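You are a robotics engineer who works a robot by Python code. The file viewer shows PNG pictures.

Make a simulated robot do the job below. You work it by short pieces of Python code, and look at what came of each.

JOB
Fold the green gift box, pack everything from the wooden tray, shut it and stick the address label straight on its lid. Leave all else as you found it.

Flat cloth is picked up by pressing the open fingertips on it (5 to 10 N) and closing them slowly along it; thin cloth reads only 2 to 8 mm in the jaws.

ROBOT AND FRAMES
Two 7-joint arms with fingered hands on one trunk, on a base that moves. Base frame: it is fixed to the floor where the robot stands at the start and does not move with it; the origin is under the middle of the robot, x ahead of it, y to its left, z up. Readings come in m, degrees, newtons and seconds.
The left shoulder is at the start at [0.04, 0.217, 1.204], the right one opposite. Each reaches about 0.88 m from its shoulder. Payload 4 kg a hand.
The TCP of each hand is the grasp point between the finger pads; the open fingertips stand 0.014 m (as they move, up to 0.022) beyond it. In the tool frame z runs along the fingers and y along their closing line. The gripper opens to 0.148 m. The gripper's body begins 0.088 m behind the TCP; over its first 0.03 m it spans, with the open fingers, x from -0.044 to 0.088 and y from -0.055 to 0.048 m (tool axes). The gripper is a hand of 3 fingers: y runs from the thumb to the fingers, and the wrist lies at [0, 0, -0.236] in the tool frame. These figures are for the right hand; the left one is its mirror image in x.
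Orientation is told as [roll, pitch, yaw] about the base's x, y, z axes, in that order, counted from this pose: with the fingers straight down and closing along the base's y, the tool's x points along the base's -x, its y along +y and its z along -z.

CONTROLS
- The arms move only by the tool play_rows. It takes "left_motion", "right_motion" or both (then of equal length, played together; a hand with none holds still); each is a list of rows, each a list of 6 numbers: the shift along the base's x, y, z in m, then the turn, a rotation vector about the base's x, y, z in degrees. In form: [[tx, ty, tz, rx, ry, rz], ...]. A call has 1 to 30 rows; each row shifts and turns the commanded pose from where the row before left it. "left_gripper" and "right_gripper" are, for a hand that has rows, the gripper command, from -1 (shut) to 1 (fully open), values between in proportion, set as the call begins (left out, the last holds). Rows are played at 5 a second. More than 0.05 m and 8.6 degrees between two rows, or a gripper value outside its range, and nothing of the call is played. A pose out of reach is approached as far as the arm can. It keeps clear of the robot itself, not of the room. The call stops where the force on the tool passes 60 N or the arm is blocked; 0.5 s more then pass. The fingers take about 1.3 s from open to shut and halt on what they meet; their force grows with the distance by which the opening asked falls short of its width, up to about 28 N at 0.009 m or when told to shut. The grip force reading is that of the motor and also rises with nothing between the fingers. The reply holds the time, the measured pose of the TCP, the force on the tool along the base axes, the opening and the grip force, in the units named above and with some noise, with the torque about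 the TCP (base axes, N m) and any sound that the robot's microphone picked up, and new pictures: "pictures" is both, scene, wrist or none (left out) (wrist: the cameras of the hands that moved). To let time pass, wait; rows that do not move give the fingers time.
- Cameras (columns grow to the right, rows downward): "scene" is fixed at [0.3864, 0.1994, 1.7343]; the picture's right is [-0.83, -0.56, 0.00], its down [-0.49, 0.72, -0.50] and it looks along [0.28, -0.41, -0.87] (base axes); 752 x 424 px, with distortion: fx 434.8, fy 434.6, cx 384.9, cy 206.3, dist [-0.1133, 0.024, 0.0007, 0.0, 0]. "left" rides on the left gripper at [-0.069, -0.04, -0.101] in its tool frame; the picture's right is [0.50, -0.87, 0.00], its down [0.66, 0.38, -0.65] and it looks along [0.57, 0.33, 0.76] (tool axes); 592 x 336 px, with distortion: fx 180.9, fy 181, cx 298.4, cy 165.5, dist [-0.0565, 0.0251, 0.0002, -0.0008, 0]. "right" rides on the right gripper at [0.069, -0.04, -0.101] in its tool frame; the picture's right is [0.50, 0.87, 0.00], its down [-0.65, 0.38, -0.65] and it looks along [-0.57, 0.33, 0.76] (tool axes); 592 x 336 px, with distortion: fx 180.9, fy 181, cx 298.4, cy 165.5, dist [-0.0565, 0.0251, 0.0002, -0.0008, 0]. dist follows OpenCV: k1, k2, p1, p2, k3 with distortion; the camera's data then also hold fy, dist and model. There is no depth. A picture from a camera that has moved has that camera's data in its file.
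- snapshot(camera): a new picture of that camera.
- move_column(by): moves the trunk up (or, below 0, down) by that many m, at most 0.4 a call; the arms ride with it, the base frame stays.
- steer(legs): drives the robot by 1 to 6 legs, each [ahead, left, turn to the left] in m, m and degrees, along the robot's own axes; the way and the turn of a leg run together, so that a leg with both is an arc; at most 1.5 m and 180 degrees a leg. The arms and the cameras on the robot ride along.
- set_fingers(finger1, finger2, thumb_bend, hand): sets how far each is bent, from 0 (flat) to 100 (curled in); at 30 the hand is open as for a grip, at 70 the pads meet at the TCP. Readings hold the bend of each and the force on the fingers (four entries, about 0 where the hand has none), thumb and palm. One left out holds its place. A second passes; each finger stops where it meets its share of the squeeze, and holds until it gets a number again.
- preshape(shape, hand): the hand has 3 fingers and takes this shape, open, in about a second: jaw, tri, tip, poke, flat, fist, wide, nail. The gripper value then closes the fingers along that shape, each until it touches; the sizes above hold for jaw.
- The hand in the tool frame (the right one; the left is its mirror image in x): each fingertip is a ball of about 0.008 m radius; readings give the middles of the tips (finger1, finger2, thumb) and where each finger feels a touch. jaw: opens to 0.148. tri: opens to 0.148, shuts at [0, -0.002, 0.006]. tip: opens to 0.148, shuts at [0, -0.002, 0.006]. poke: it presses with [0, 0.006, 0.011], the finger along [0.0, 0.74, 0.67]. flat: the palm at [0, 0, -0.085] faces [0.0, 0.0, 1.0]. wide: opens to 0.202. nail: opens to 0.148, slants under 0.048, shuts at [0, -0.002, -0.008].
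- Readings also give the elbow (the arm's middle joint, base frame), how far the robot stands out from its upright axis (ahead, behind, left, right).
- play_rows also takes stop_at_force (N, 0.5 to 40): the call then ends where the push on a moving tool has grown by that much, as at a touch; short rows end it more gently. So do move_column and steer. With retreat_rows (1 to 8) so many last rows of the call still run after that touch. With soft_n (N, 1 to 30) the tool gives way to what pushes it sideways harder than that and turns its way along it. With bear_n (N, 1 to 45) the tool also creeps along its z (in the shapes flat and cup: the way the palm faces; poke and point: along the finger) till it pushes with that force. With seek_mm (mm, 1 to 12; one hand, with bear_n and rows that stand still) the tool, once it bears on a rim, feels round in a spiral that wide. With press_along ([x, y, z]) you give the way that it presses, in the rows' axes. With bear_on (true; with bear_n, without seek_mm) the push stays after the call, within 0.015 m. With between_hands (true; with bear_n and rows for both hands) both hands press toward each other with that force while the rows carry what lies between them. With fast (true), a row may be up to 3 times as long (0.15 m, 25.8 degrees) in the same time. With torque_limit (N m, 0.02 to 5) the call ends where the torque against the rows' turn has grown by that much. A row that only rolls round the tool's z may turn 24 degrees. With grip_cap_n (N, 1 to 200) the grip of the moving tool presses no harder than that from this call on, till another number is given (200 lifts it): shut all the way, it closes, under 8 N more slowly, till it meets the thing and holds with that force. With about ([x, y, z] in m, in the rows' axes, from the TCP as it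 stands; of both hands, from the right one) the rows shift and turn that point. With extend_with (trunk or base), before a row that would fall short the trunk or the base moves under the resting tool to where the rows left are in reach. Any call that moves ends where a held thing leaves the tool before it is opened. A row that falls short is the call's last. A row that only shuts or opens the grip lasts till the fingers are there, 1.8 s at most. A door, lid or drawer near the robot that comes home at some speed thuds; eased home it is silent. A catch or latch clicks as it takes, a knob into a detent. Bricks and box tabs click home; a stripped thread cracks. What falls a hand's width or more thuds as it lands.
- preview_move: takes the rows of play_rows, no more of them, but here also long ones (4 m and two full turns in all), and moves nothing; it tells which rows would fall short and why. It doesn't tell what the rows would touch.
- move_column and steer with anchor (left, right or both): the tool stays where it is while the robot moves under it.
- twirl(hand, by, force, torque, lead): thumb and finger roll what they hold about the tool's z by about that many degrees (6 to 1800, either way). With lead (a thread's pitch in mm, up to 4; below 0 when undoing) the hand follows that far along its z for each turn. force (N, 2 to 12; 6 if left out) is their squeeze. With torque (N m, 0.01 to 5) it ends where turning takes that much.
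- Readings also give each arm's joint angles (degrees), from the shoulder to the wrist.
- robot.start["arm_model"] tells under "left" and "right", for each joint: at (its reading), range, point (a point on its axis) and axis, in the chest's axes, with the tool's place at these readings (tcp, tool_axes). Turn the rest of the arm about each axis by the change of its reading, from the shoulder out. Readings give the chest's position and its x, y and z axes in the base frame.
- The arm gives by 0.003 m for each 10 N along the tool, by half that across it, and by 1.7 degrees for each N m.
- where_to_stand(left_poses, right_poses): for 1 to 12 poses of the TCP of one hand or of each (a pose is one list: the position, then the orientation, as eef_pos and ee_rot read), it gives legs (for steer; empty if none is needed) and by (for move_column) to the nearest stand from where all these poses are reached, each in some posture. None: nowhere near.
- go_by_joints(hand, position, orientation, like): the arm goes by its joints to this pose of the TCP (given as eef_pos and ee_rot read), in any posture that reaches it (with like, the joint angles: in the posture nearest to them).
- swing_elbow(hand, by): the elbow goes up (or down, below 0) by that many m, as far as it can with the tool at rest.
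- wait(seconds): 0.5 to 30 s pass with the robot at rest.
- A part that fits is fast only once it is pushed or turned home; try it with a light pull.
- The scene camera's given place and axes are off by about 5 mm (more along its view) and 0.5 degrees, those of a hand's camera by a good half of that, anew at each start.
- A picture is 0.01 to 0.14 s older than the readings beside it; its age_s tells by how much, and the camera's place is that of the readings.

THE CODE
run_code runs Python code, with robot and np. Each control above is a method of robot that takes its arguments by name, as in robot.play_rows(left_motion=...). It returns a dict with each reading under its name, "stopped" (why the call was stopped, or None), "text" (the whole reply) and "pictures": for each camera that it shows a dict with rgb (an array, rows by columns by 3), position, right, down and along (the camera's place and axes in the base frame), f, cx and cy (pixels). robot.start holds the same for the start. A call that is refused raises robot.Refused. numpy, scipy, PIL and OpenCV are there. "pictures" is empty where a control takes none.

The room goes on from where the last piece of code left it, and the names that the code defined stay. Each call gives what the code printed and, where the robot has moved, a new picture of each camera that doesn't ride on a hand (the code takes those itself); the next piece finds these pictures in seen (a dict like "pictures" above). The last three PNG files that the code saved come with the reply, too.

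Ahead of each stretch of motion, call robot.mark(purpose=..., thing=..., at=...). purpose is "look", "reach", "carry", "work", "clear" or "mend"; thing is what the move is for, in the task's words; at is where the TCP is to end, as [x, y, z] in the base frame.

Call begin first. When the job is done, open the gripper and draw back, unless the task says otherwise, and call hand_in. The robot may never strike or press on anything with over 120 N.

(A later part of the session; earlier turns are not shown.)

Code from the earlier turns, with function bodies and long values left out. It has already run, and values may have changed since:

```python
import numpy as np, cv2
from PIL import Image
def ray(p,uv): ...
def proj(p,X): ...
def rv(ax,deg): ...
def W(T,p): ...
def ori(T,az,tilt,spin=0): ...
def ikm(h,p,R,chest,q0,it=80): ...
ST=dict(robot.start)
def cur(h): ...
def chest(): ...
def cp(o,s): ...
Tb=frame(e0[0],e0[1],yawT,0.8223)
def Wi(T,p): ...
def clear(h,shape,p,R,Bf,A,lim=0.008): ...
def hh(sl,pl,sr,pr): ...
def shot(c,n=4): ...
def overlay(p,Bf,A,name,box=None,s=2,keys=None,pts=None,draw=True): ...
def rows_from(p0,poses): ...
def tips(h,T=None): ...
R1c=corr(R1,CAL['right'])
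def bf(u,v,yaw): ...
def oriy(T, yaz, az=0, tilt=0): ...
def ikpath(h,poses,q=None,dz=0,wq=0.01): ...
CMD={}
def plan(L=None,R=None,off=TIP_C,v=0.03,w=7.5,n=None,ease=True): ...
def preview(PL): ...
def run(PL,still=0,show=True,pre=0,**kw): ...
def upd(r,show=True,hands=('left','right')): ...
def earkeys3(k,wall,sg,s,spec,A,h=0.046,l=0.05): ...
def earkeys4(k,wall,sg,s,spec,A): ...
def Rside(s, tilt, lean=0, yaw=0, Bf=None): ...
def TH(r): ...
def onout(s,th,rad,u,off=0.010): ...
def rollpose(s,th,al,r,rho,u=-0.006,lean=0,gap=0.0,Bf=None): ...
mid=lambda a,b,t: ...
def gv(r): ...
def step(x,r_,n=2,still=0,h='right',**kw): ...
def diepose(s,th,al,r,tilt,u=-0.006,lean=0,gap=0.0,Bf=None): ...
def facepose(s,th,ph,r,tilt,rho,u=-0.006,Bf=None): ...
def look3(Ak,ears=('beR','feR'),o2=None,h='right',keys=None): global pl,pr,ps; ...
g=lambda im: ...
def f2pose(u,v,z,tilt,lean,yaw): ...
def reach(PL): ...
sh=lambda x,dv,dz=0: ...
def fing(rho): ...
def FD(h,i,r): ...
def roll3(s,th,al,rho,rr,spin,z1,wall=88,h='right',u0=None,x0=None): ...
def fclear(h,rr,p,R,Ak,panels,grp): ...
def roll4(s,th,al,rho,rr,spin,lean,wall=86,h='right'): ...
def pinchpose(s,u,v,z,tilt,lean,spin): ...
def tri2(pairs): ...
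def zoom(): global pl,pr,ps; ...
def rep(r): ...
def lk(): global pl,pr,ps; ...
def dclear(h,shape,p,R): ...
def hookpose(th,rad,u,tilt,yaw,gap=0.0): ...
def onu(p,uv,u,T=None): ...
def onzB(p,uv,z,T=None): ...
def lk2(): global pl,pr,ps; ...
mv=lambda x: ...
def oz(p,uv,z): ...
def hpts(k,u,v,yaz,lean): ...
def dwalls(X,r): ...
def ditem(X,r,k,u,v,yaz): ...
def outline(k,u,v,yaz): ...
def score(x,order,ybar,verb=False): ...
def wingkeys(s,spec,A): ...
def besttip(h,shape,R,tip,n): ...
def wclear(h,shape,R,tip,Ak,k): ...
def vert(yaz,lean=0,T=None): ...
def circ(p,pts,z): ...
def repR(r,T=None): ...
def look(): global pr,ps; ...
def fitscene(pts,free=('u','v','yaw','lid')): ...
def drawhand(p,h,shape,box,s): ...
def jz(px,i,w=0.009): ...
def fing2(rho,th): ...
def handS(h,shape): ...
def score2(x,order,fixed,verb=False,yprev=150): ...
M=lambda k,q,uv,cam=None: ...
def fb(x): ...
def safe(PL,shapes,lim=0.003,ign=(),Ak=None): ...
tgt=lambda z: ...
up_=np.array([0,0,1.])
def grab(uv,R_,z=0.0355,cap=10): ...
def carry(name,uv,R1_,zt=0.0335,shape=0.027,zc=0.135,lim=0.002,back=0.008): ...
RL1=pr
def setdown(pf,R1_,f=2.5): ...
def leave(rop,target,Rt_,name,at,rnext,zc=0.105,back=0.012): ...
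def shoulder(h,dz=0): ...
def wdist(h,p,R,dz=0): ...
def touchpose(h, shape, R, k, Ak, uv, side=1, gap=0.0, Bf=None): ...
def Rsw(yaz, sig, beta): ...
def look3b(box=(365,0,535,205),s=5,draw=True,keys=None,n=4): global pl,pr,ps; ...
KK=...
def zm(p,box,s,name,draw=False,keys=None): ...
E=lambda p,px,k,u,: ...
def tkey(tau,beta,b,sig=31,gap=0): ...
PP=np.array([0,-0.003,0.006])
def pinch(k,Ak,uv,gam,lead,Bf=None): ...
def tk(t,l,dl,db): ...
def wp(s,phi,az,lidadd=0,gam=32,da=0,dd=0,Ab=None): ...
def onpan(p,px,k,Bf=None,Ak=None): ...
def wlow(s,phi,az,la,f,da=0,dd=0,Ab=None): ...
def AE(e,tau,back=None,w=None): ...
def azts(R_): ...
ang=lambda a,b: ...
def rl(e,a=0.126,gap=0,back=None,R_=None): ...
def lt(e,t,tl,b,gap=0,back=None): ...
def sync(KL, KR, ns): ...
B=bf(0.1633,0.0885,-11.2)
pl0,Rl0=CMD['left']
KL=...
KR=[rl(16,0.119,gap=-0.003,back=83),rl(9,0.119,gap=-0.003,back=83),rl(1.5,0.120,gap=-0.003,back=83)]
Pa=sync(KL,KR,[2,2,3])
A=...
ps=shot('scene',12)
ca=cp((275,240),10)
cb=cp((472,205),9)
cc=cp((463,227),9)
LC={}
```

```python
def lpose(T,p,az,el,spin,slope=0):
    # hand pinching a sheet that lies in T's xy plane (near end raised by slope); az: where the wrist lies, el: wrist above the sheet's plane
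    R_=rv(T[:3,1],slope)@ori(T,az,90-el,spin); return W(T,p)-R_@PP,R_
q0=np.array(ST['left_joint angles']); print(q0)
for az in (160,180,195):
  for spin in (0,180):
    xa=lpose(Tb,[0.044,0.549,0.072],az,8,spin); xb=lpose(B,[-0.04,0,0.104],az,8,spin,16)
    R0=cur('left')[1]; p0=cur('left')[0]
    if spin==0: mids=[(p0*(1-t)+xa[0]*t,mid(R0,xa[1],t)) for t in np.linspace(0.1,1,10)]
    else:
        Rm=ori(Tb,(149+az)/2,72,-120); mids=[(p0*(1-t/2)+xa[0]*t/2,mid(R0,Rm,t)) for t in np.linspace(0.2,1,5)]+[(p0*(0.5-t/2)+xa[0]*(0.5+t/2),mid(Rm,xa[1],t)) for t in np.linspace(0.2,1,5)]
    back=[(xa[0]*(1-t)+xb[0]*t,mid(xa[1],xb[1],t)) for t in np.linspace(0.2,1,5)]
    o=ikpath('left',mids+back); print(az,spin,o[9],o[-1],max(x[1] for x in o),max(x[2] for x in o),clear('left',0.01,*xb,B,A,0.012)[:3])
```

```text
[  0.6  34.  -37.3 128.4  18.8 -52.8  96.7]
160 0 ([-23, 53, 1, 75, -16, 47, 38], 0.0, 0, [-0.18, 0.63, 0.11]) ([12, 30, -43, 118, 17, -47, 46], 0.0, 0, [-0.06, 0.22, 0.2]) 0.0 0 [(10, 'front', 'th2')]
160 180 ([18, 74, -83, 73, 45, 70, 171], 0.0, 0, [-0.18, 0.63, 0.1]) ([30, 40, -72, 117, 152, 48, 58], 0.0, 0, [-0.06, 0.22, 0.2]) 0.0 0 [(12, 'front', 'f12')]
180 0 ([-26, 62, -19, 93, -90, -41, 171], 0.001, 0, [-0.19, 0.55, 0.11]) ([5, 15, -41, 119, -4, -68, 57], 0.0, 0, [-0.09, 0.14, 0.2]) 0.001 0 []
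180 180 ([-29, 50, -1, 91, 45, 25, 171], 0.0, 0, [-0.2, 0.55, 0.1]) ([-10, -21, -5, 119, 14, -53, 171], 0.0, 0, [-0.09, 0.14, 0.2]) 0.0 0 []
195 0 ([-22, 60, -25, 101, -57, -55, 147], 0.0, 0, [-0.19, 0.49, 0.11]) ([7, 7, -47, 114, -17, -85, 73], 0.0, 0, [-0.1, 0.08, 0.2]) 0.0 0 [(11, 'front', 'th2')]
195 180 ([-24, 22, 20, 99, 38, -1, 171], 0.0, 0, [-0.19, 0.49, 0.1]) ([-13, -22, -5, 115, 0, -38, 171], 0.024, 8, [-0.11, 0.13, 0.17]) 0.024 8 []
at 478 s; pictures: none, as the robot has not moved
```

```python
CMD.pop('left',None)
for az,el in ((165,10),(172,10),(180,10)):
    xa=lpose(Tb,[0.044,0.549,0.072],az,el,0); pre=(xa[0]-xa[1][:,2]*0.05+up_*0.003,xa[1]); p0,R0=cur('left')
    KL=[(W(Tb,[0.02,0.17,0.112]),mid(R0,xa[1],0.12)),(W(Tb,[-0.01,0.32,0.115]),mid(R0,xa[1],0.5)),(W(Tb,[-0.025,0.47,0.098]),mid(R0,xa[1],0.92)),pre]
    Pa=plan(L=KL+[xa],v=0.04,w=8); print(az,len(Pa['left']),robot.preview_move(left_motion=rows_from(cur('left'),Pa['left']))['text'][:600])
    print(ikm('left',*xa,chest(),np.array([-10,50,-10,85,0,30,40.]))[0].round(), [dclear('left',0.024,*x)[0] for x in Pa['left']], min(clear('left',0.024,*x,B,A,0.1)[0] for x in Pa['left']))
```

```text
165 14 every row is in reach
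left fingertips at the last pose, as now bent (base frame): [[0.578, 0.038, 0.903], [0.581, 0.046, 0.902], [0.578, 0.042, 0.895]]
[-19.  70. -30.  81.  39.  48.  -0.] [250, 242, 208, 174, 142, 113, 90, 67, 46, 38, 34, 25, -3, -9] (24, 'table', 'th2')
172 14 every row is in reach
left fingertips at the last pose, as now bent (base frame): [[0.579, 0.037, 0.903], [0.58, 0.046, 0.902], [0.578, 0.042, 0.894]]
[-26.  38.  19.  88. -44.  29.  67.] [251, 243, 210, 177, 146, 119, 95, 71, 49, 41, 37, 28, -3, -9] (25, 'table', 'th2')
180 14 every row is in reach
left fingertips at the last pose, as now bent (base frame): [[0.58, 0.038, 0.903], [0.579, 0.047, 0.902], [0.578, 0.042, 0.894]]
[-27.  34.  19.  94. -47.  17.  75.] [252, 245, 213, 181, 151, 124, 100, 76, 53, 43, 40, 31, -3, -9] (25, 'table', 'th2')
at 478 s; pictures: scene
```

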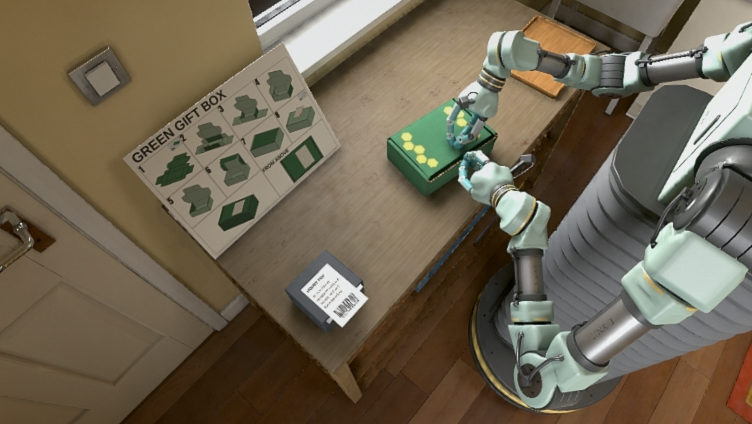

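```python
xa=lpose(Tb,[0.044,0.549,0.072],168,10,0); pre=(W(Tb,[-0.003,0.553,0.0765]),xa[1]); CMD.clear(); p0,R0=cur('left'); pr0,Rr0=cur('right')
KL=[(W(Tb,[0.02,0.17,0.112]),mid(R0,xa[1],0.12)),(W(Tb,[-0.012,0.32,0.115]),mid(R0,xa[1],0.5)),(W(Tb,[-0.028,0.48,0.096]),mid(R0,xa[1],0.92)),(W(Tb,[-0.024,0.54,0.082]),xa[1]),pre]
RRp=oriy(B,0,-110,6)
KR=[(pr0+up_*0.025,Rr0),(W(B,[-0.005,-0.035,0.14]),mid(Rr0,RRp,0.6)),(W(B,[0.02,-0.055,0.155]),RRp)]
Pa=plan(L=KL,R=KR,v=0.04,w=8)
ok=safe({'left':Pa['left'],'right':Pa['right']},{'left':0.022,'right':0.008},0.003,ign=[('lid','f'),('lid','th')]); print(ok,[dclear('left',0.024,*x)[0] for x in Pa['left']],wdist('right',*KR[-1]))
if ok:
    robot.mark(purpose='reach',thing='address label',at=list(map(float,xa[0])))
    r=run(Pa,show=False,left_gripper=float(gv(0.022))); rep(r); print(r['left_joint angles'],r['right_joint angles'],tips('left',Tb))
    ps=shot('scene',6); pl=shot('left',3); pr=shot('right',3)
    LP=[W(Tb,x) for x in [[0.148,0.5105,0.072],[0.148,0.587,0.072],[0.033,0.587,0.072],[0.033,0.5105,0.072]]]
    Image.fromarray(g(overlay(pl,B,A,None,s=2,draw=False,pts=LP))).save('l.png'); Image.fromarray(g(overlay(pr,B,A,None,s=2,draw=False))).save('r.png'); zm(ps,(375,70,515,205),7,'s.png')
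```

```text
True [250, 244, 211, 178, 147, 119, 96, 73, 52, 42, 39, 29, 13] 0.5344007779061098
t 481.3 None []
  left F [ 0.3  0.2 -0.2] ff [0.1, 0.2, 0.0, 0.0, 0.0, 0.1] [62.0, 62.0, 62.0] [[-0.2457, 0.4023, 0.0876], [-0.2445, 0.4406, 0.0879], [-0.2511, 0.4215, 0.0561]]
  right F [-0.4 -0.2  0.6] ff [0.0, 0.1, 0.0, 0.0, 0.0, 0.0] [70.0, 71.0, 70.0] [[0.0242, -0.05, 0.1462], [0.0239, -0.0603, 0.1464], [0.015, -0.0553, 0.1468]]
[-32.0, 37.5, 23.5, 87.3, -43.7, 39.1, 61.3] [60.4, 8.7, -57.6, 81.5, 101.1, -129.0, 116.4] [[ 4.000e-04  5.309e-01  8.760e-02]
 [ 9.100e-03  5.682e-01  8.790e-02]
 [-1.100e-03  5.507e-01  5.610e-02]]
at 481 s; pictures: scene, l.png, r.png, s.png
```

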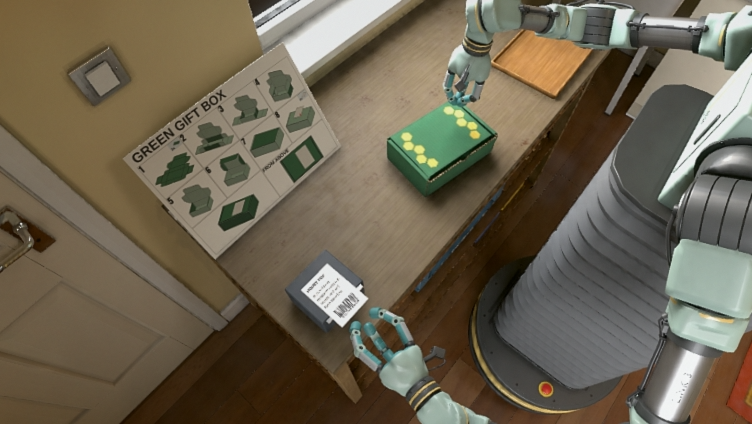

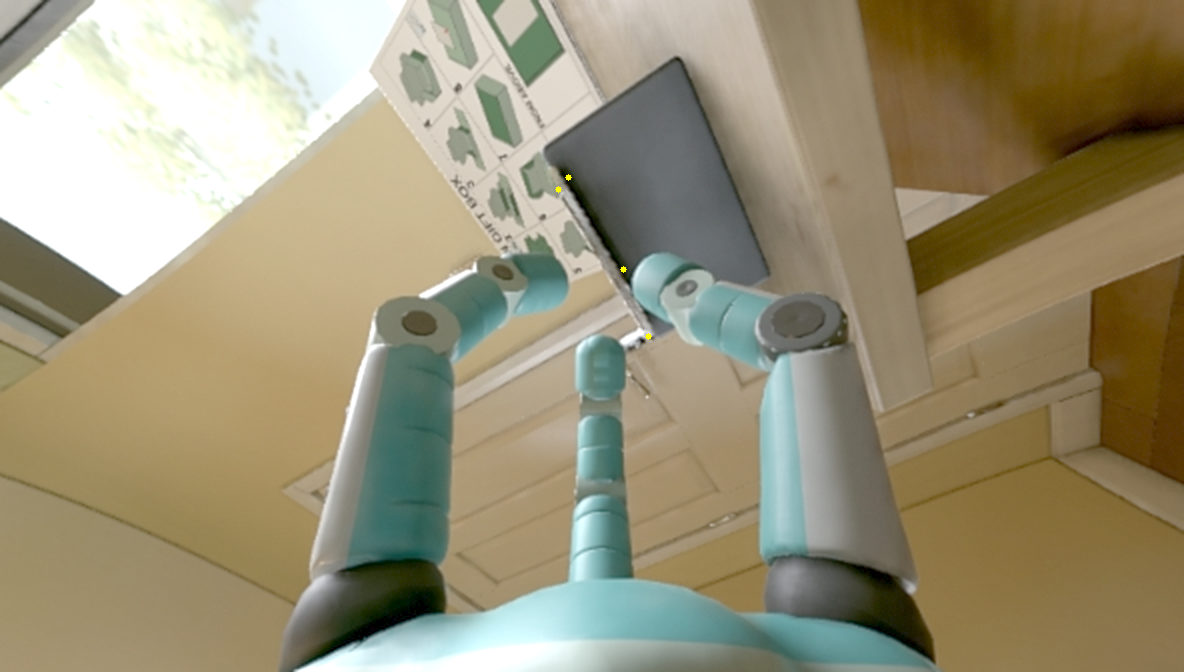

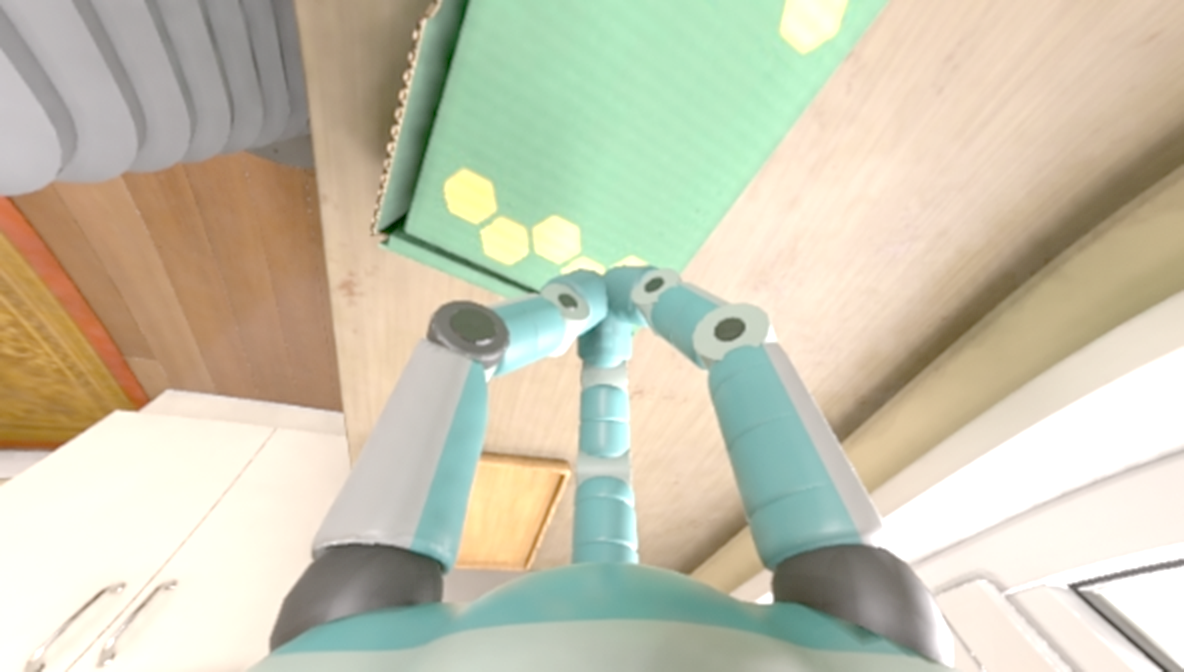

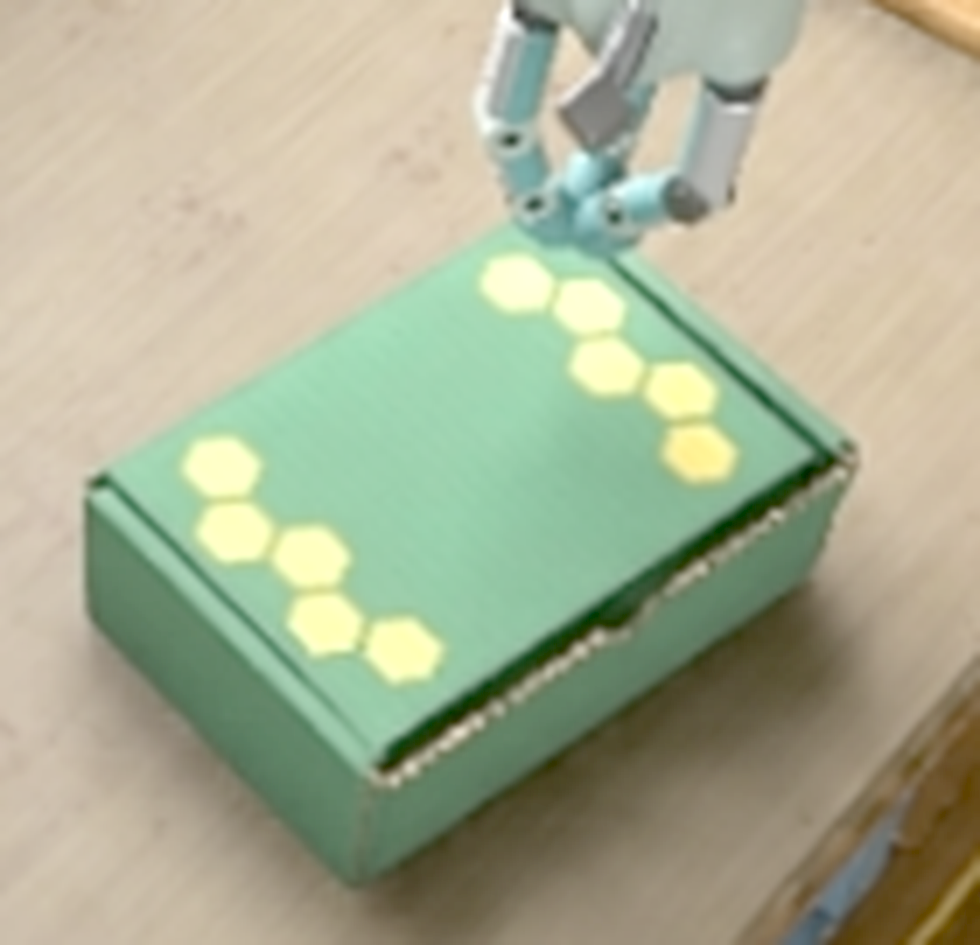

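```python
zm(pl,(255,60,365,185),8,'a.png'); zm(pr,(170,0,460,170),4,'b.png')
c7_=cp((375,70),7)
```

```text
at 481 s; pictures: a.png, b.png
```

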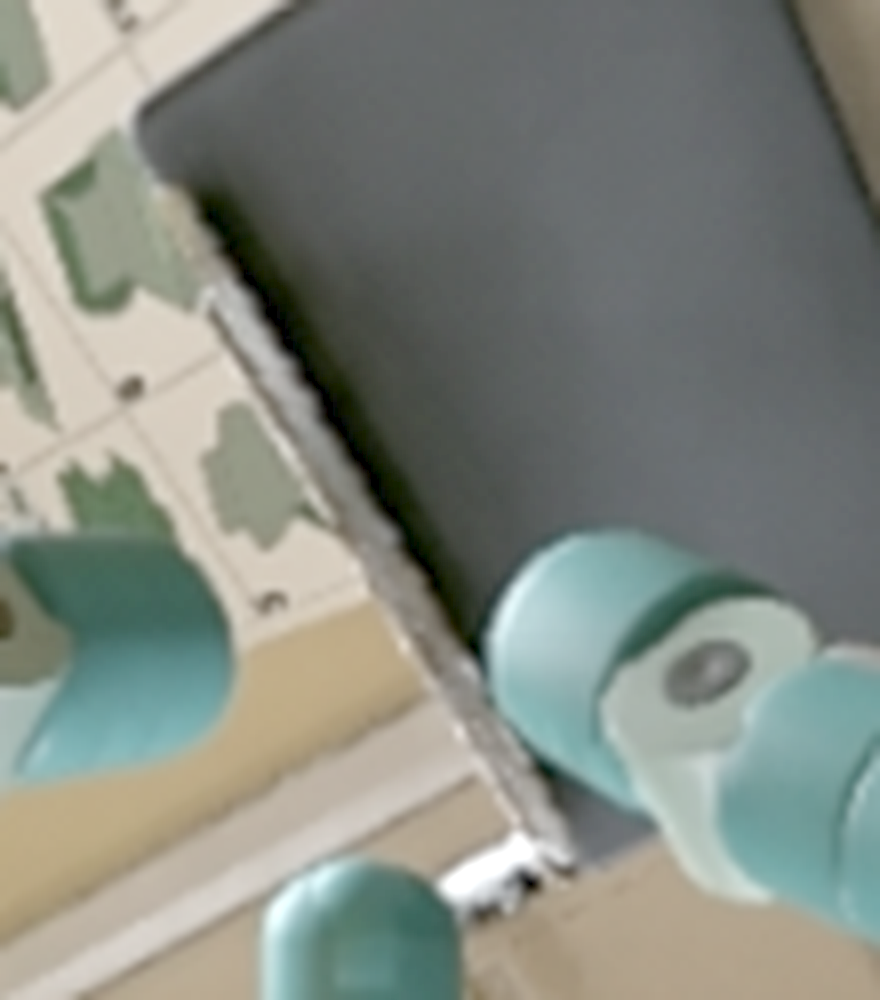

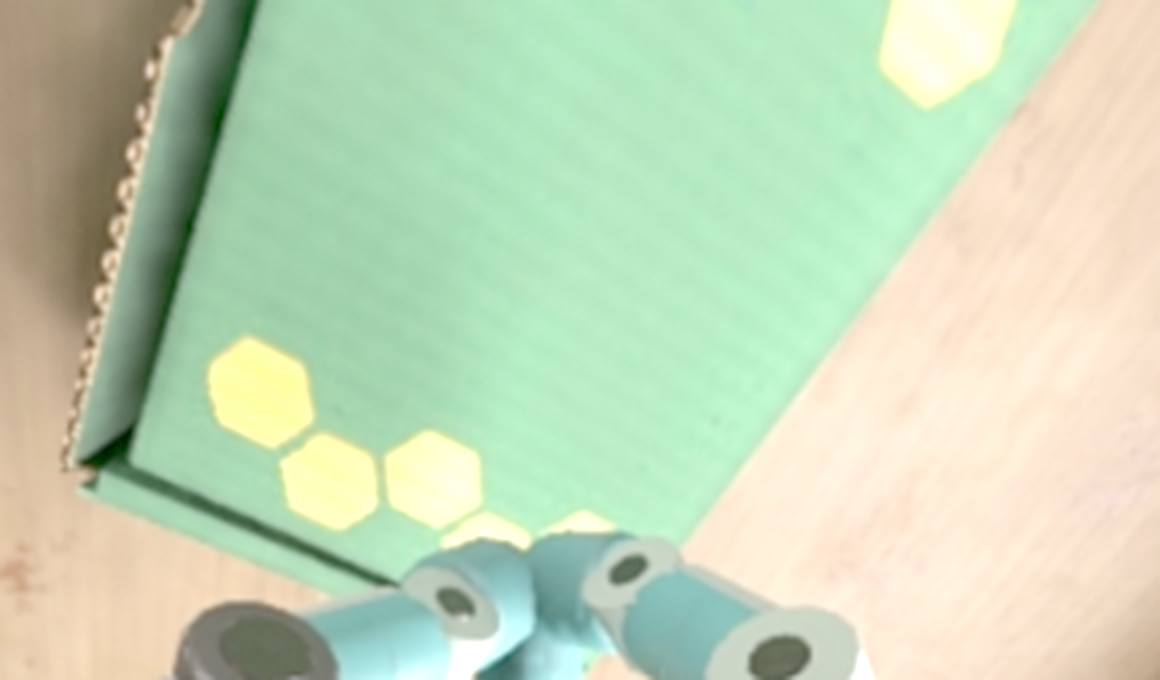

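```python
ca=cp((275,240),10); cl=cp((255,60),8); cb=cp((170,0),4)
for nm,a_,b_ in (('nearR',(937,584),(205,297)),('nearL',(673,879),(550,872))):
    X,e=tri2([(ps,ca(*a_)),(pl,cl(*b_))]); print(nm,Wi(Tb,X).round(4),e)
for a_,b_ in (((818,455),(131,462)),((858,462),(66,468)),((700,455),(261,392)),((680,391),(329,482)),((605,366),(433,480))):
    X,e=tri2([(ps,c7_(*a_)),(pr,cb(*b_))]); print(Wi(B,X).round(4),e)
for z in (0.072,):
    print('front',[onzB(pr,cb(*q),z).round(4) for q in [(262,10),(200,215),(135,450)]],'back',[onzB(pr,cb(*q),z+0.001).round(4) for q in [(1095,8),(880,283),(690,540)]],'side',[onzB(pr,cb(*q),z).round(4) for q in [(140,466),(390,578)]])
    print('scene lid',[onzB(ps,c7_(*q),z).round(4) for q in [(108,474),(388,748),(818,455),(300,347),(480,240)]])
    print('hex',[onzB(ps,c7_(*q),z).round(4) for q in [(222,467),(234,532),(311,556),(325,624),(404,651),(517,284),(588,306),(605,366),(680,391),(700,455)]])
```

```text
nearR [0.033  0.5117 0.0721] [0.9, 0.9]
nearL [0.0328 0.5879 0.0725] [0.4, 0.4]
[-0.0667 -0.1038  0.063 ] [0.4, 0.4]
[-0.08   -0.1096  0.0683] [0.1, 0.1]
[-0.0415 -0.0689  0.065 ] [0.4, 0.4]
[-0.0172 -0.0828  0.067 ] [0.0, 0.0]
[ 0.0078 -0.0692  0.0673] [0.1, 0.1]
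front [array([-0.0633,  0.0038,  0.072 ]), array([-0.0643, -0.0354,  0.072 ]), array([-0.0644, -0.0947,  0.072 ])] back [array([0.0821, 0.0871, 0.073 ]), array([0.0805, 0.0289, 0.073 ]), array([ 0.0809, -0.0492,  0.073 ])] side [array([-0.0623, -0.0985,  0.072 ]), array([ 0.0089, -0.1004,  0.072 ])]
scene lid [array([0.0771, 0.1042, 0.072 ]), array([-0.0691,  0.1031,  0.072 ]), array([-0.0706, -0.0976,  0.072 ]), array([0.0794, 0.0142, 0.072 ]), array([ 0.0775, -0.0713,  0.072 ])]
hex [array([0.0548, 0.0711, 0.072 ]), array([0.0305, 0.086 , 0.072 ]), array([0.0063, 0.0719, 0.072 ]), array([-0.0183,  0.0868,  0.072 ]), array([-0.0432,  0.0732,  0.072 ]), array([ 0.0533, -0.0675,  0.072 ]), array([ 0.0297, -0.0807,  0.072 ]), array([ 0.0053, -0.066 ,  0.072 ]), array([-0.0196, -0.0792,  0.072 ]), array([-0.0449, -0.0645,  0.072 ])]
at 481 s; pictures: none, as the robot has not moved
```

```python
B=bf(0.1633,0.0885,-11.75); A=AE(-1.5,84,86); A['front']=86
PP=np.array([0,-0.0015,0.006])
xa=lpose(Tb,[0.0445,0.5498,0.0723],168,10,0); CMD.clear()
Pa=plan(L=[(xa[0]-Tb[:3,0]*0.02+up_*0.001,xa[1]),xa],v=0.014)
r=run(Pa,show=False); print(r['stopped'],r['left_wrist_force'],r['left_finger forces'],tips('left',Tb))
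if np.linalg.norm(r['left_wrist_force'])<2.5:
    r=upd(robot.play_rows(left_motion=[[0]*6],left_gripper=-1,grip_cap_n=12),show=False); print(r['stopped'],r['left_wrist_force'],r['left_finger forces'],r['left_finger_gap'],r['left_grasp_force'],r.get('left_touch'),tips('left',Tb),r['left_fingertips'])
def lookL(box=(275,235,420,370),s=7):
    global ps,pl
    ps=shot('scene',5); pl=shot('left',3); zm(ps,box,s,'s.png'); zm(pl,(150,30,450,270),4,'l.png')
lookL()
```

```text
None [-0.6, -0.1, 0.3] [0.0, 0.0, 0.1, 0.0, 0.1, 0.0] [[0.0428 0.5318 0.0812]
 [0.0515 0.5691 0.0816]
 [0.0411 0.5518 0.0498]]
None [0.7, 0.3, 2.2] [0.0, 0.0, 0.0, 0.0, 5.4, 0.1] 0.0007 11.8 [None, None, [0.0, -0.0015, 0.0041]] [[0.0466 0.5465 0.0781]
 [0.0488 0.5578 0.0775]
 [0.0453 0.5531 0.064 ]] [[-0.0054, 0.0056, 0.0054], [0.0061, 0.005, 0.0052], [0.0007, -0.0087, 0.0052]]
at 485 s; pictures: scene, s.png, l.png
```

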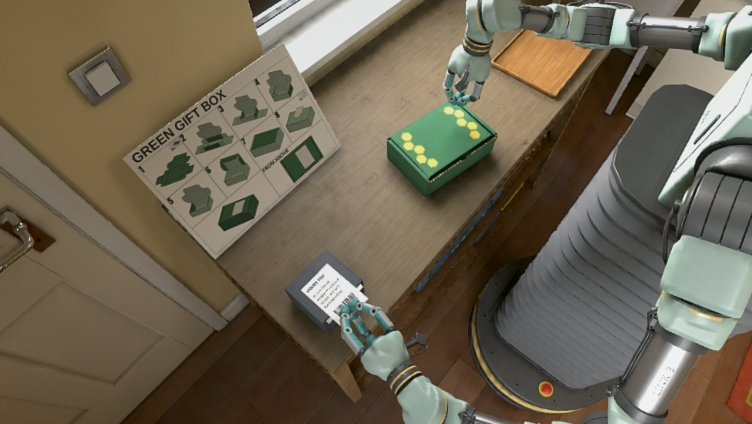

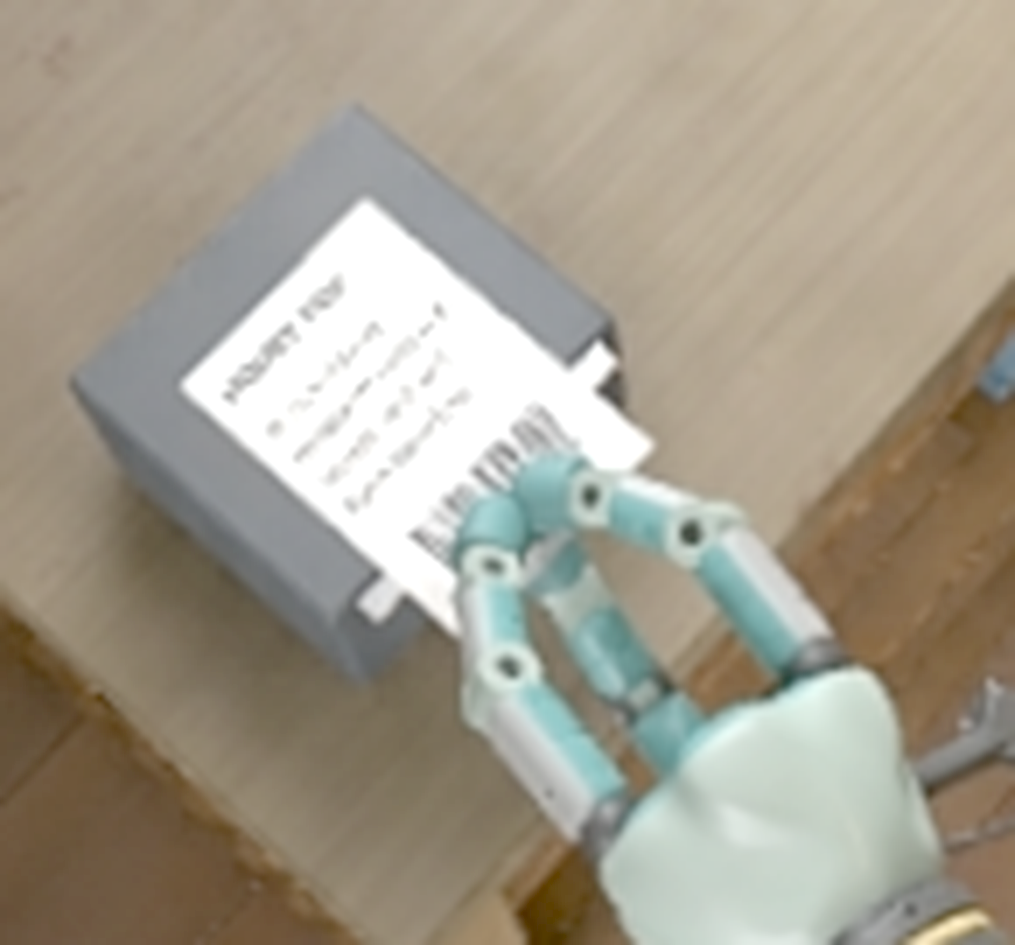

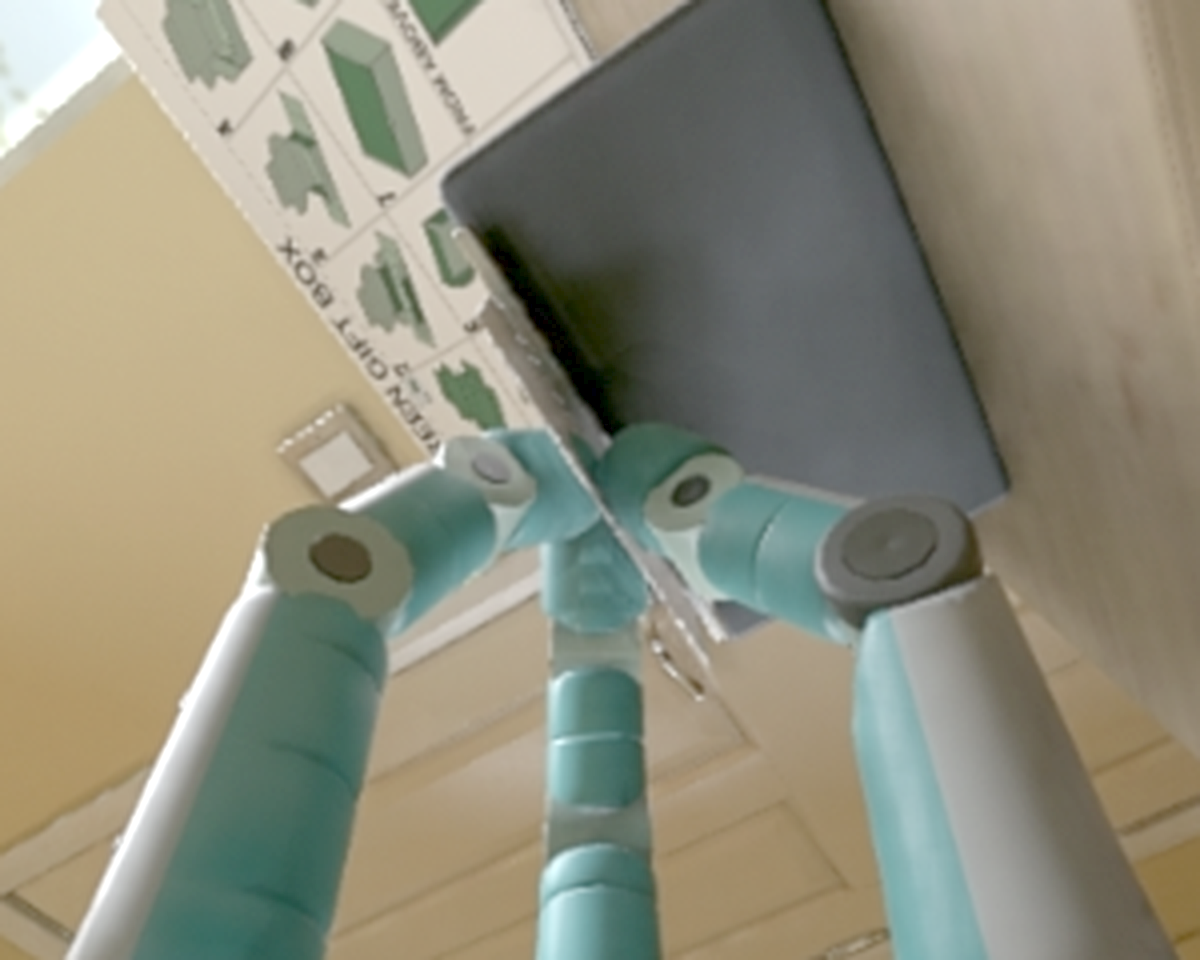

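```python
p0,R0=cur('left'); CMD.clear(); d=-Tb[:3,0]*0.003+up_*0.0036
robot.mark(purpose='carry',thing='address label',at=list(map(float,W(B,[-0.04,0,0.10]))))
r=upd(robot.play_rows(left_motion=[[*map(float,d),0,0,0]]*7,left_gripper=-1,grip_cap_n=20,stop_at_force=9),show=False)
print(r['stopped'],Tb[:3,:3].T@np.array(r['left_wrist_force']),r['left_ft_torque'],r['left_finger forces'],r['left_finger_gap'],tips('left',Tb)); rep(r)
lookL()
```

```text
stopped in row 4 (left hand): the force on the tool changed by as much as was asked; the commanded pose now lies on the row's line, as far along as the tool got [-4.00863976 -0.14424721  2.        ] [-0.03, -0.02, 0.02] [0.0, 0.1, 0.0, 0.0, 18.5, 0.0] 0.0013 [[0.0427 0.546  0.0798]
 [0.0444 0.5563 0.0792]
 [0.0407 0.5514 0.0688]]
t 486.0 stopped in row 4 (left hand): the force on the tool changed by as much as was asked; the commanded pose now lies on the row's line, as far along as the tool got ["stopped in row 4 (left hand): the force on the tool changed by as much as was asked; the commanded pose now lies on the row's line, as far along as the tool got"]
  left F [-3.9 -1.   2. ] ff [0.0, 0.1, 0.0, 0.0, 18.5, 0.0] [71.0, 71.0, 70.0] [[-0.2113, 0.4234, 0.0798], [-0.2116, 0.4338, 0.0792], [-0.2143, 0.4282, 0.0688]]
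  right F [-0.2  0.  -0.3] ff [0.0, 0.0, 0.0, 0.0, 0.1, 0.0] [70.0, 71.0, 70.0] [[0.0248, -0.0495, 0.1463], [0.0247, -0.0598, 0.1465], [0.0157, -0.0549, 0.1469]]
at 486 s; pictures: scene, s.png, l.png
```

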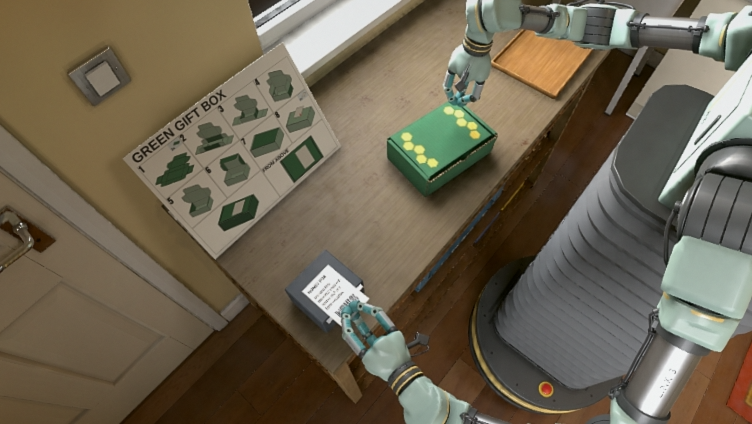

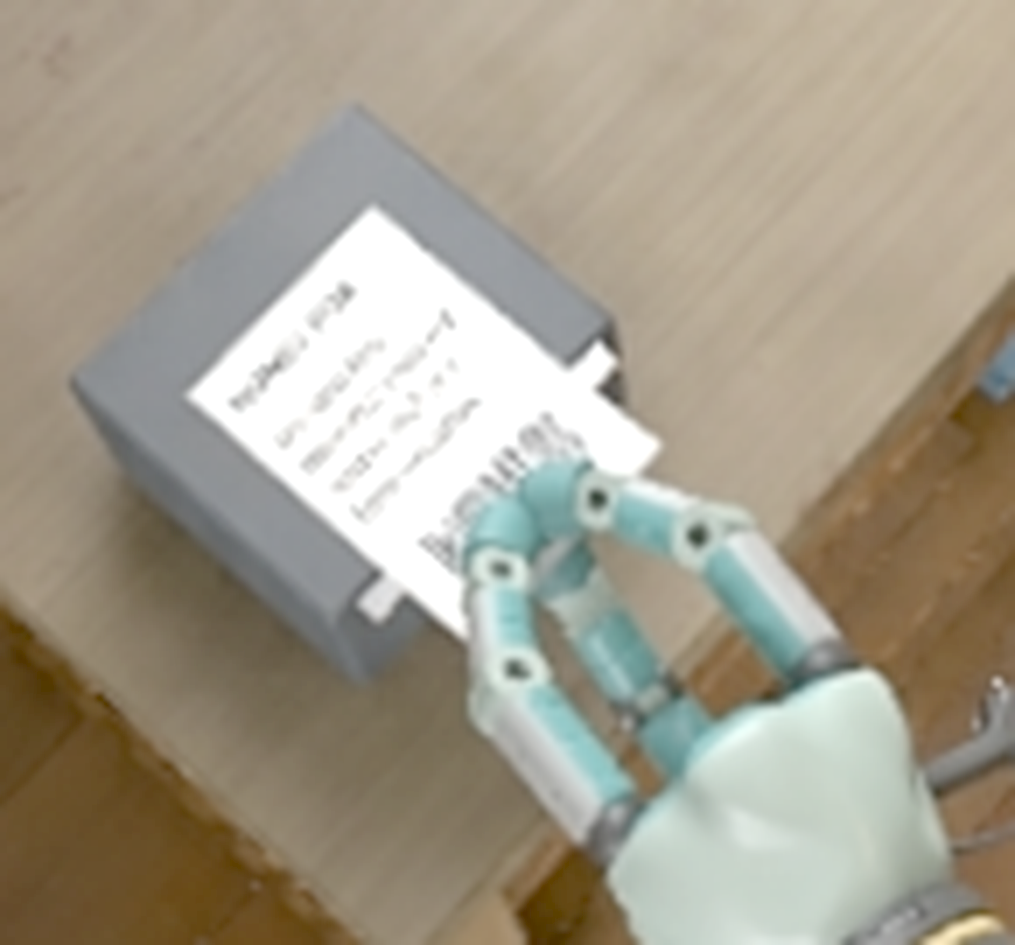

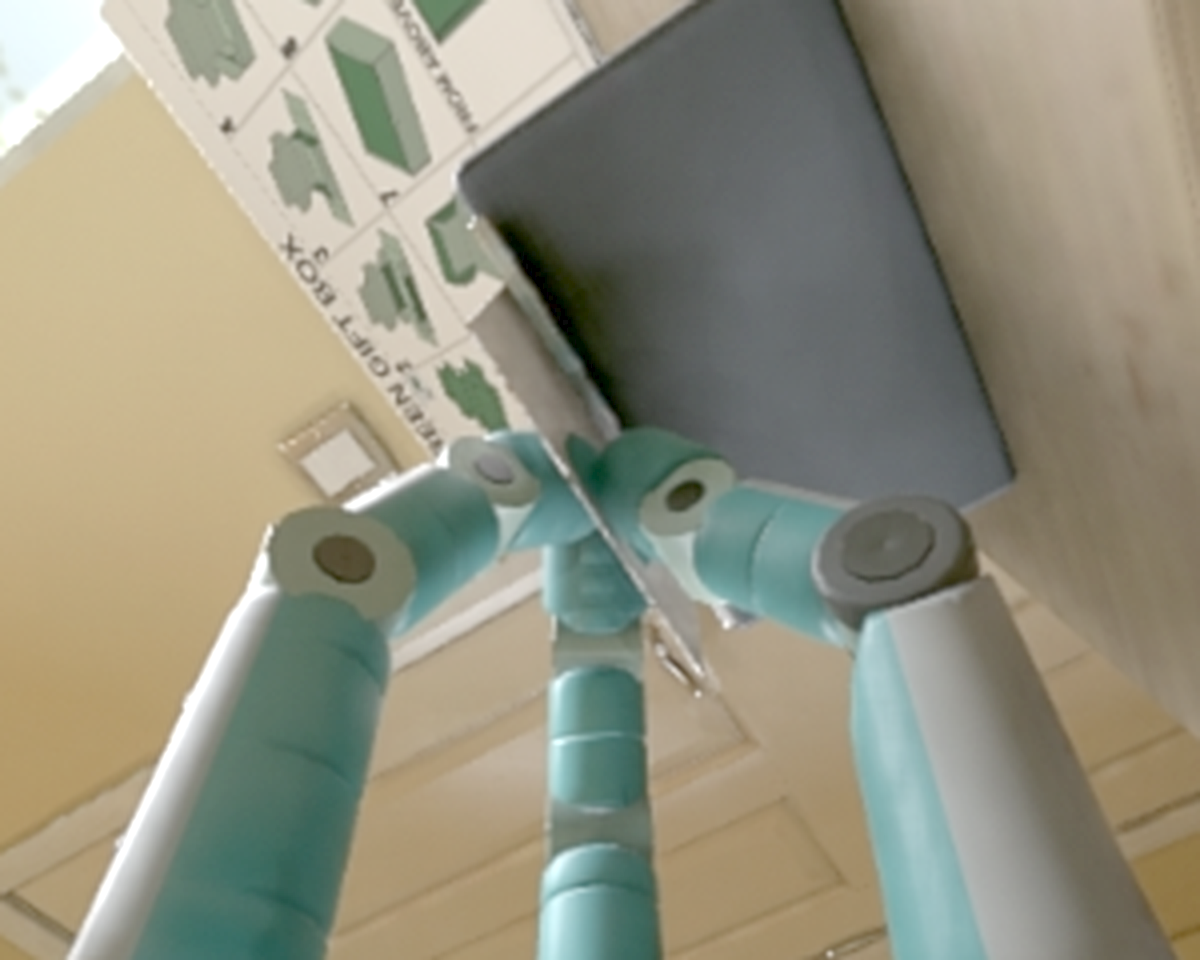

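```python
p0,R0=cur('left'); CMD.clear(); d=-Tb[:3,0]*0.0012+up_*0.0045
r=upd(robot.play_rows(left_motion=[[*map(float,d),0,0,0]]*7,stop_at_force=14),show=False)
print(r['stopped'],Tb[:3,:3].T@np.array(r['left_wrist_force']),r['left_ft_torque'],r['left_finger forces'],r['left_finger_gap'],tips('left',Tb))
lookL()
```

```text
None [ 0.13256698 -0.28709928  0.        ] [-0.01, 0.0, 0.0] [0.0, 0.0, 0.0, 0.0, 18.5, 0.1] 0.0012 [[0.0351 0.5444 0.1119]
 [0.0375 0.5552 0.1121]
 [0.0331 0.5497 0.1009]]
at 488 s; pictures: scene, s.png, l.png
```

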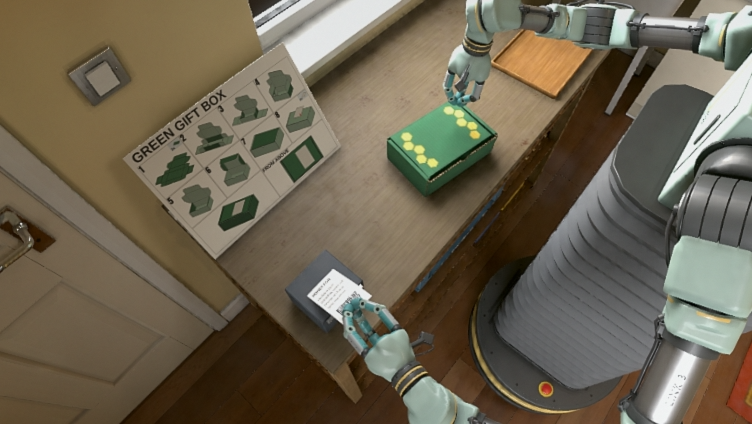

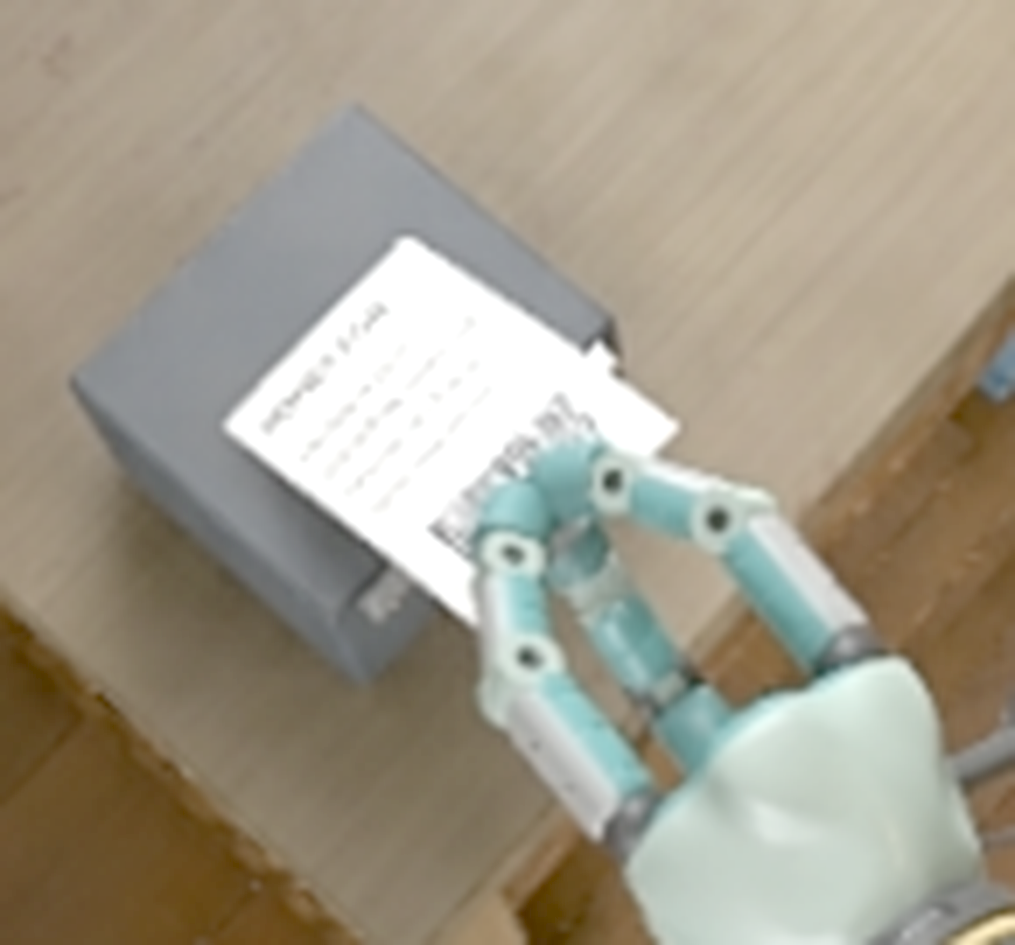

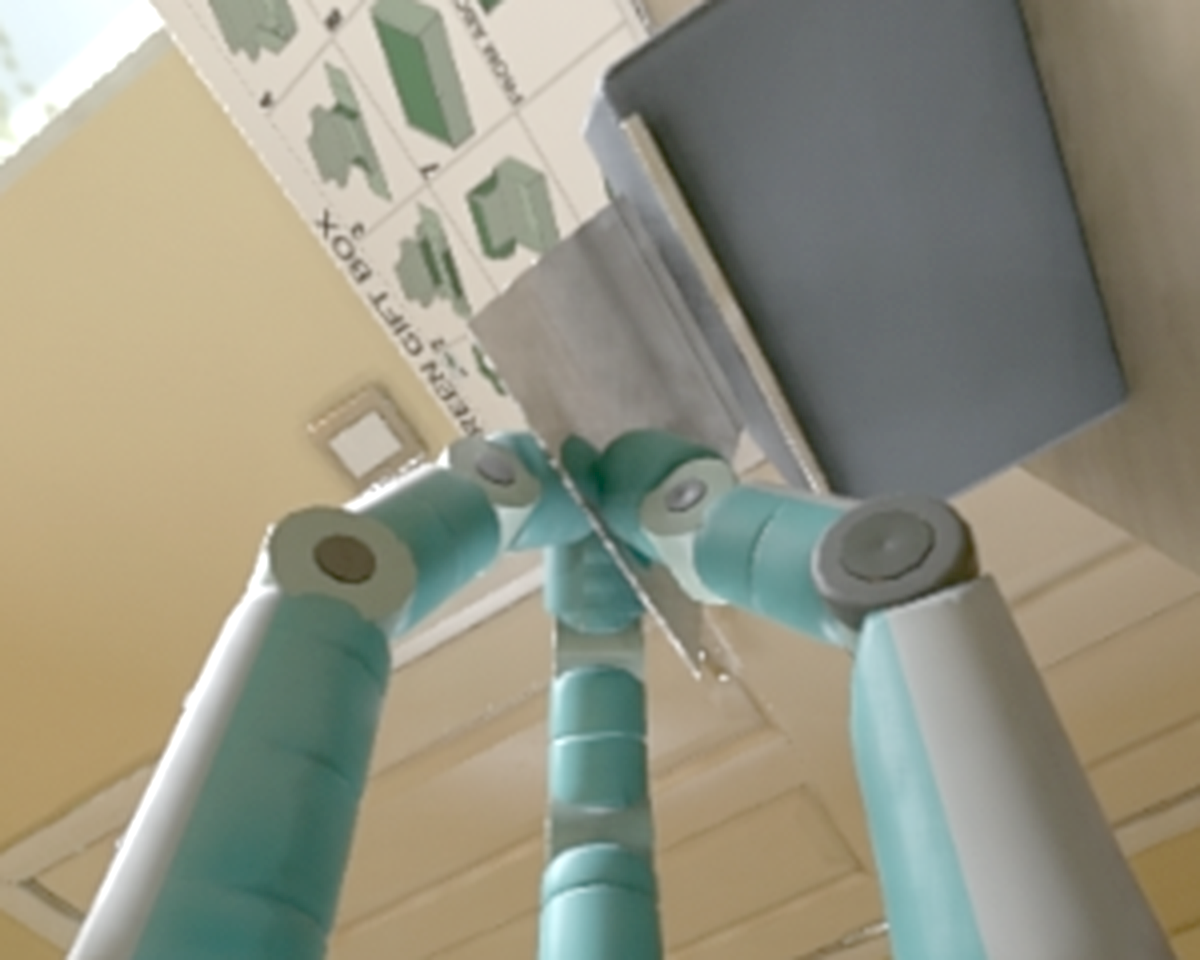

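```python
cs=cp((275,235),7); cl=cp((150,30),4); p0,R0=cur('left'); LT={}
for nm,a_,b_ in (('farR',(405,234),(622,197)),('farL',(222,425),(745,428)),('nearR',(680,426),(469,320))):
    X,e=tri2([(ps,cs(*a_)),(pl,cl(*b_))]); LT[nm]=R0.T@(X-p0); print(nm,Wi(Tb,X).round(4),e,LT[nm].round(4))
X=W(Tb,oz(pl,cl(700,678),0.0)); 
d=ray(pl,cl(700,678)); d/=np.linalg.norm(d); c=np.array(pl['position']); N_=R0@LT['nearR']+p0
ts=np.linspace(0.1,0.25,600); i=np.abs(np.linalg.norm(c+ts[:,None]*d-N_,axis=1)-0.0762).argmin(); LT['nearL']=R0.T@(c+ts[i]*d-p0); print('nearL',Wi(Tb,c+ts[i]*d).round(4))
print(Wi(Tb,p0+R0@PP), np.linalg.norm(LT['farR']-LT['farL']),np.linalg.norm(LT['farR']-LT['nearR']))
```

```text
farR [0.1306 0.5126 0.0735] [1.1, 1.1] [-0.0164 -0.016   0.111 ]
farL [0.1296 0.589  0.0741] [1.2, 1.2] [ 0.0581 -0.0184  0.0944]
nearR [0.0228 0.5114 0.1082] [1.1, 1.1] [-0.0399 -0.0002  0.0013]
nearL [0.023  0.5876 0.1093]
[0.03535542 0.54946196 0.10614758] 0.07642224090814433 0.11333187267661164
at 488 s; pictures: none, as the robot has not moved
```

```python
CMD.clear(); p0,R0=cur('left'); pin0=Wi(Tb,p0+R0@PP)
offv=(0.5*(0.5114+0.5876)-pin0[1]); print('pinch is off the label centre by',-offv)
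Ryaw=rv(up_,-11.75-0.7)@R0
def lab(u,v,z,pitch):
    R_=rv(B[:3,1],pitch)@Ryaw; return W(B,[u,v,z])-R_@PP,R_
for pit in (0,5,8,12):
    for z in (0.104,0.108,0.112):
        print(pit,z,clear('left',0.009,*lab(-0.033,0,z,pit),B,A,0.012)[:2])
xh=lab(-0.031,0.0,0.140,6)
KL=[(p0+up_*0.024-Tb[:3,0]*0.004,R0),(W(Tb,[0.035,0.47,0.148]),mid(R0,xh[1],0.15)),(W(Tb,[0.075,0.27,0.152]),mid(R0,xh[1],0.7)),(W(B,[-0.036,0.05,0.148]),xh[1]),xh]
Pa=plan(L=KL,v=0.032,w=6); ok=safe(Pa,{'left':0.009,'right':0.008},0.01); print(ok,len(Pa['left']),hh(0.009,xh,0.008,cur('right')))
if ok:
    r=run(Pa,show=False,still=3); rep(r); print(r['left_joint angles'])
    ps=shot('scene',8); pl=shot('left',3); pr=shot('right',3); zm(ps,(375,70,515,205),7,'s.png'); zm(pl,(150,0,450,240),4,'l.png'); zm(pr,(100,0,520,220),2.8,'r.png')
```

```text
pinch is off the label centre by -3.8036296802990144e-05
0 0.104 [(-6, 'front', 'th2'), (1, 'front', 'th1')]
0 0.108 [(-3, 'front', 'th2'), (3, 'front', 'th1')]
0 0.112 [(1, 'front', 'th2'), (6, 'front', 'th1')]
5 0.104 [(-1, 'front', 'th2'), (6, 'front', 'th1')]
5 0.108 [(2, 'front', 'th2'), (8, 'front', 'th1')]
5 0.112 [(6, 'front', 'th2'), (11, 'front', 'th1')]
8 0.104 [(2, 'front', 'th2'), (9, 'front', 'th1')]
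8 0.108 [(5, 'front', 'th2'), (12, 'front', 'th1')]
8 0.112 [(9, 'front', 'th2')]
12 0.104 [(6, 'front', 'th2')]
12 0.108 [(9, 'front', 'th2')]
12 0.112 []
True 17 (40, 'f12', 'th2')
t 492.6 None []
  left F [ 0.3 -0.3  0.2] ff [0.1, 0.1, 0.1, 0.1, 17.7, 0.0] [71.0, 71.0, 70.0] [[-0.0292, -0.0058, 0.1483], [-0.0281, 0.0041, 0.1488], [-0.0322, -0.0004, 0.1375]]
  right F [ 0.1 -0.8  0.3] ff [0.0, 0.0, 0.0, 0.0, 0.0, 0.1] [70.0, 71.0, 70.0] [[0.0252, -0.0499, 0.1462], [0.025, -0.0601, 0.1463], [0.016, -0.0552, 0.1467]]
[15.1, 31.1, -52.0, 121.2, -5.7, -52.7, 67.3]
at 493 s; pictures: scene, s.png, l.png, r.png
```

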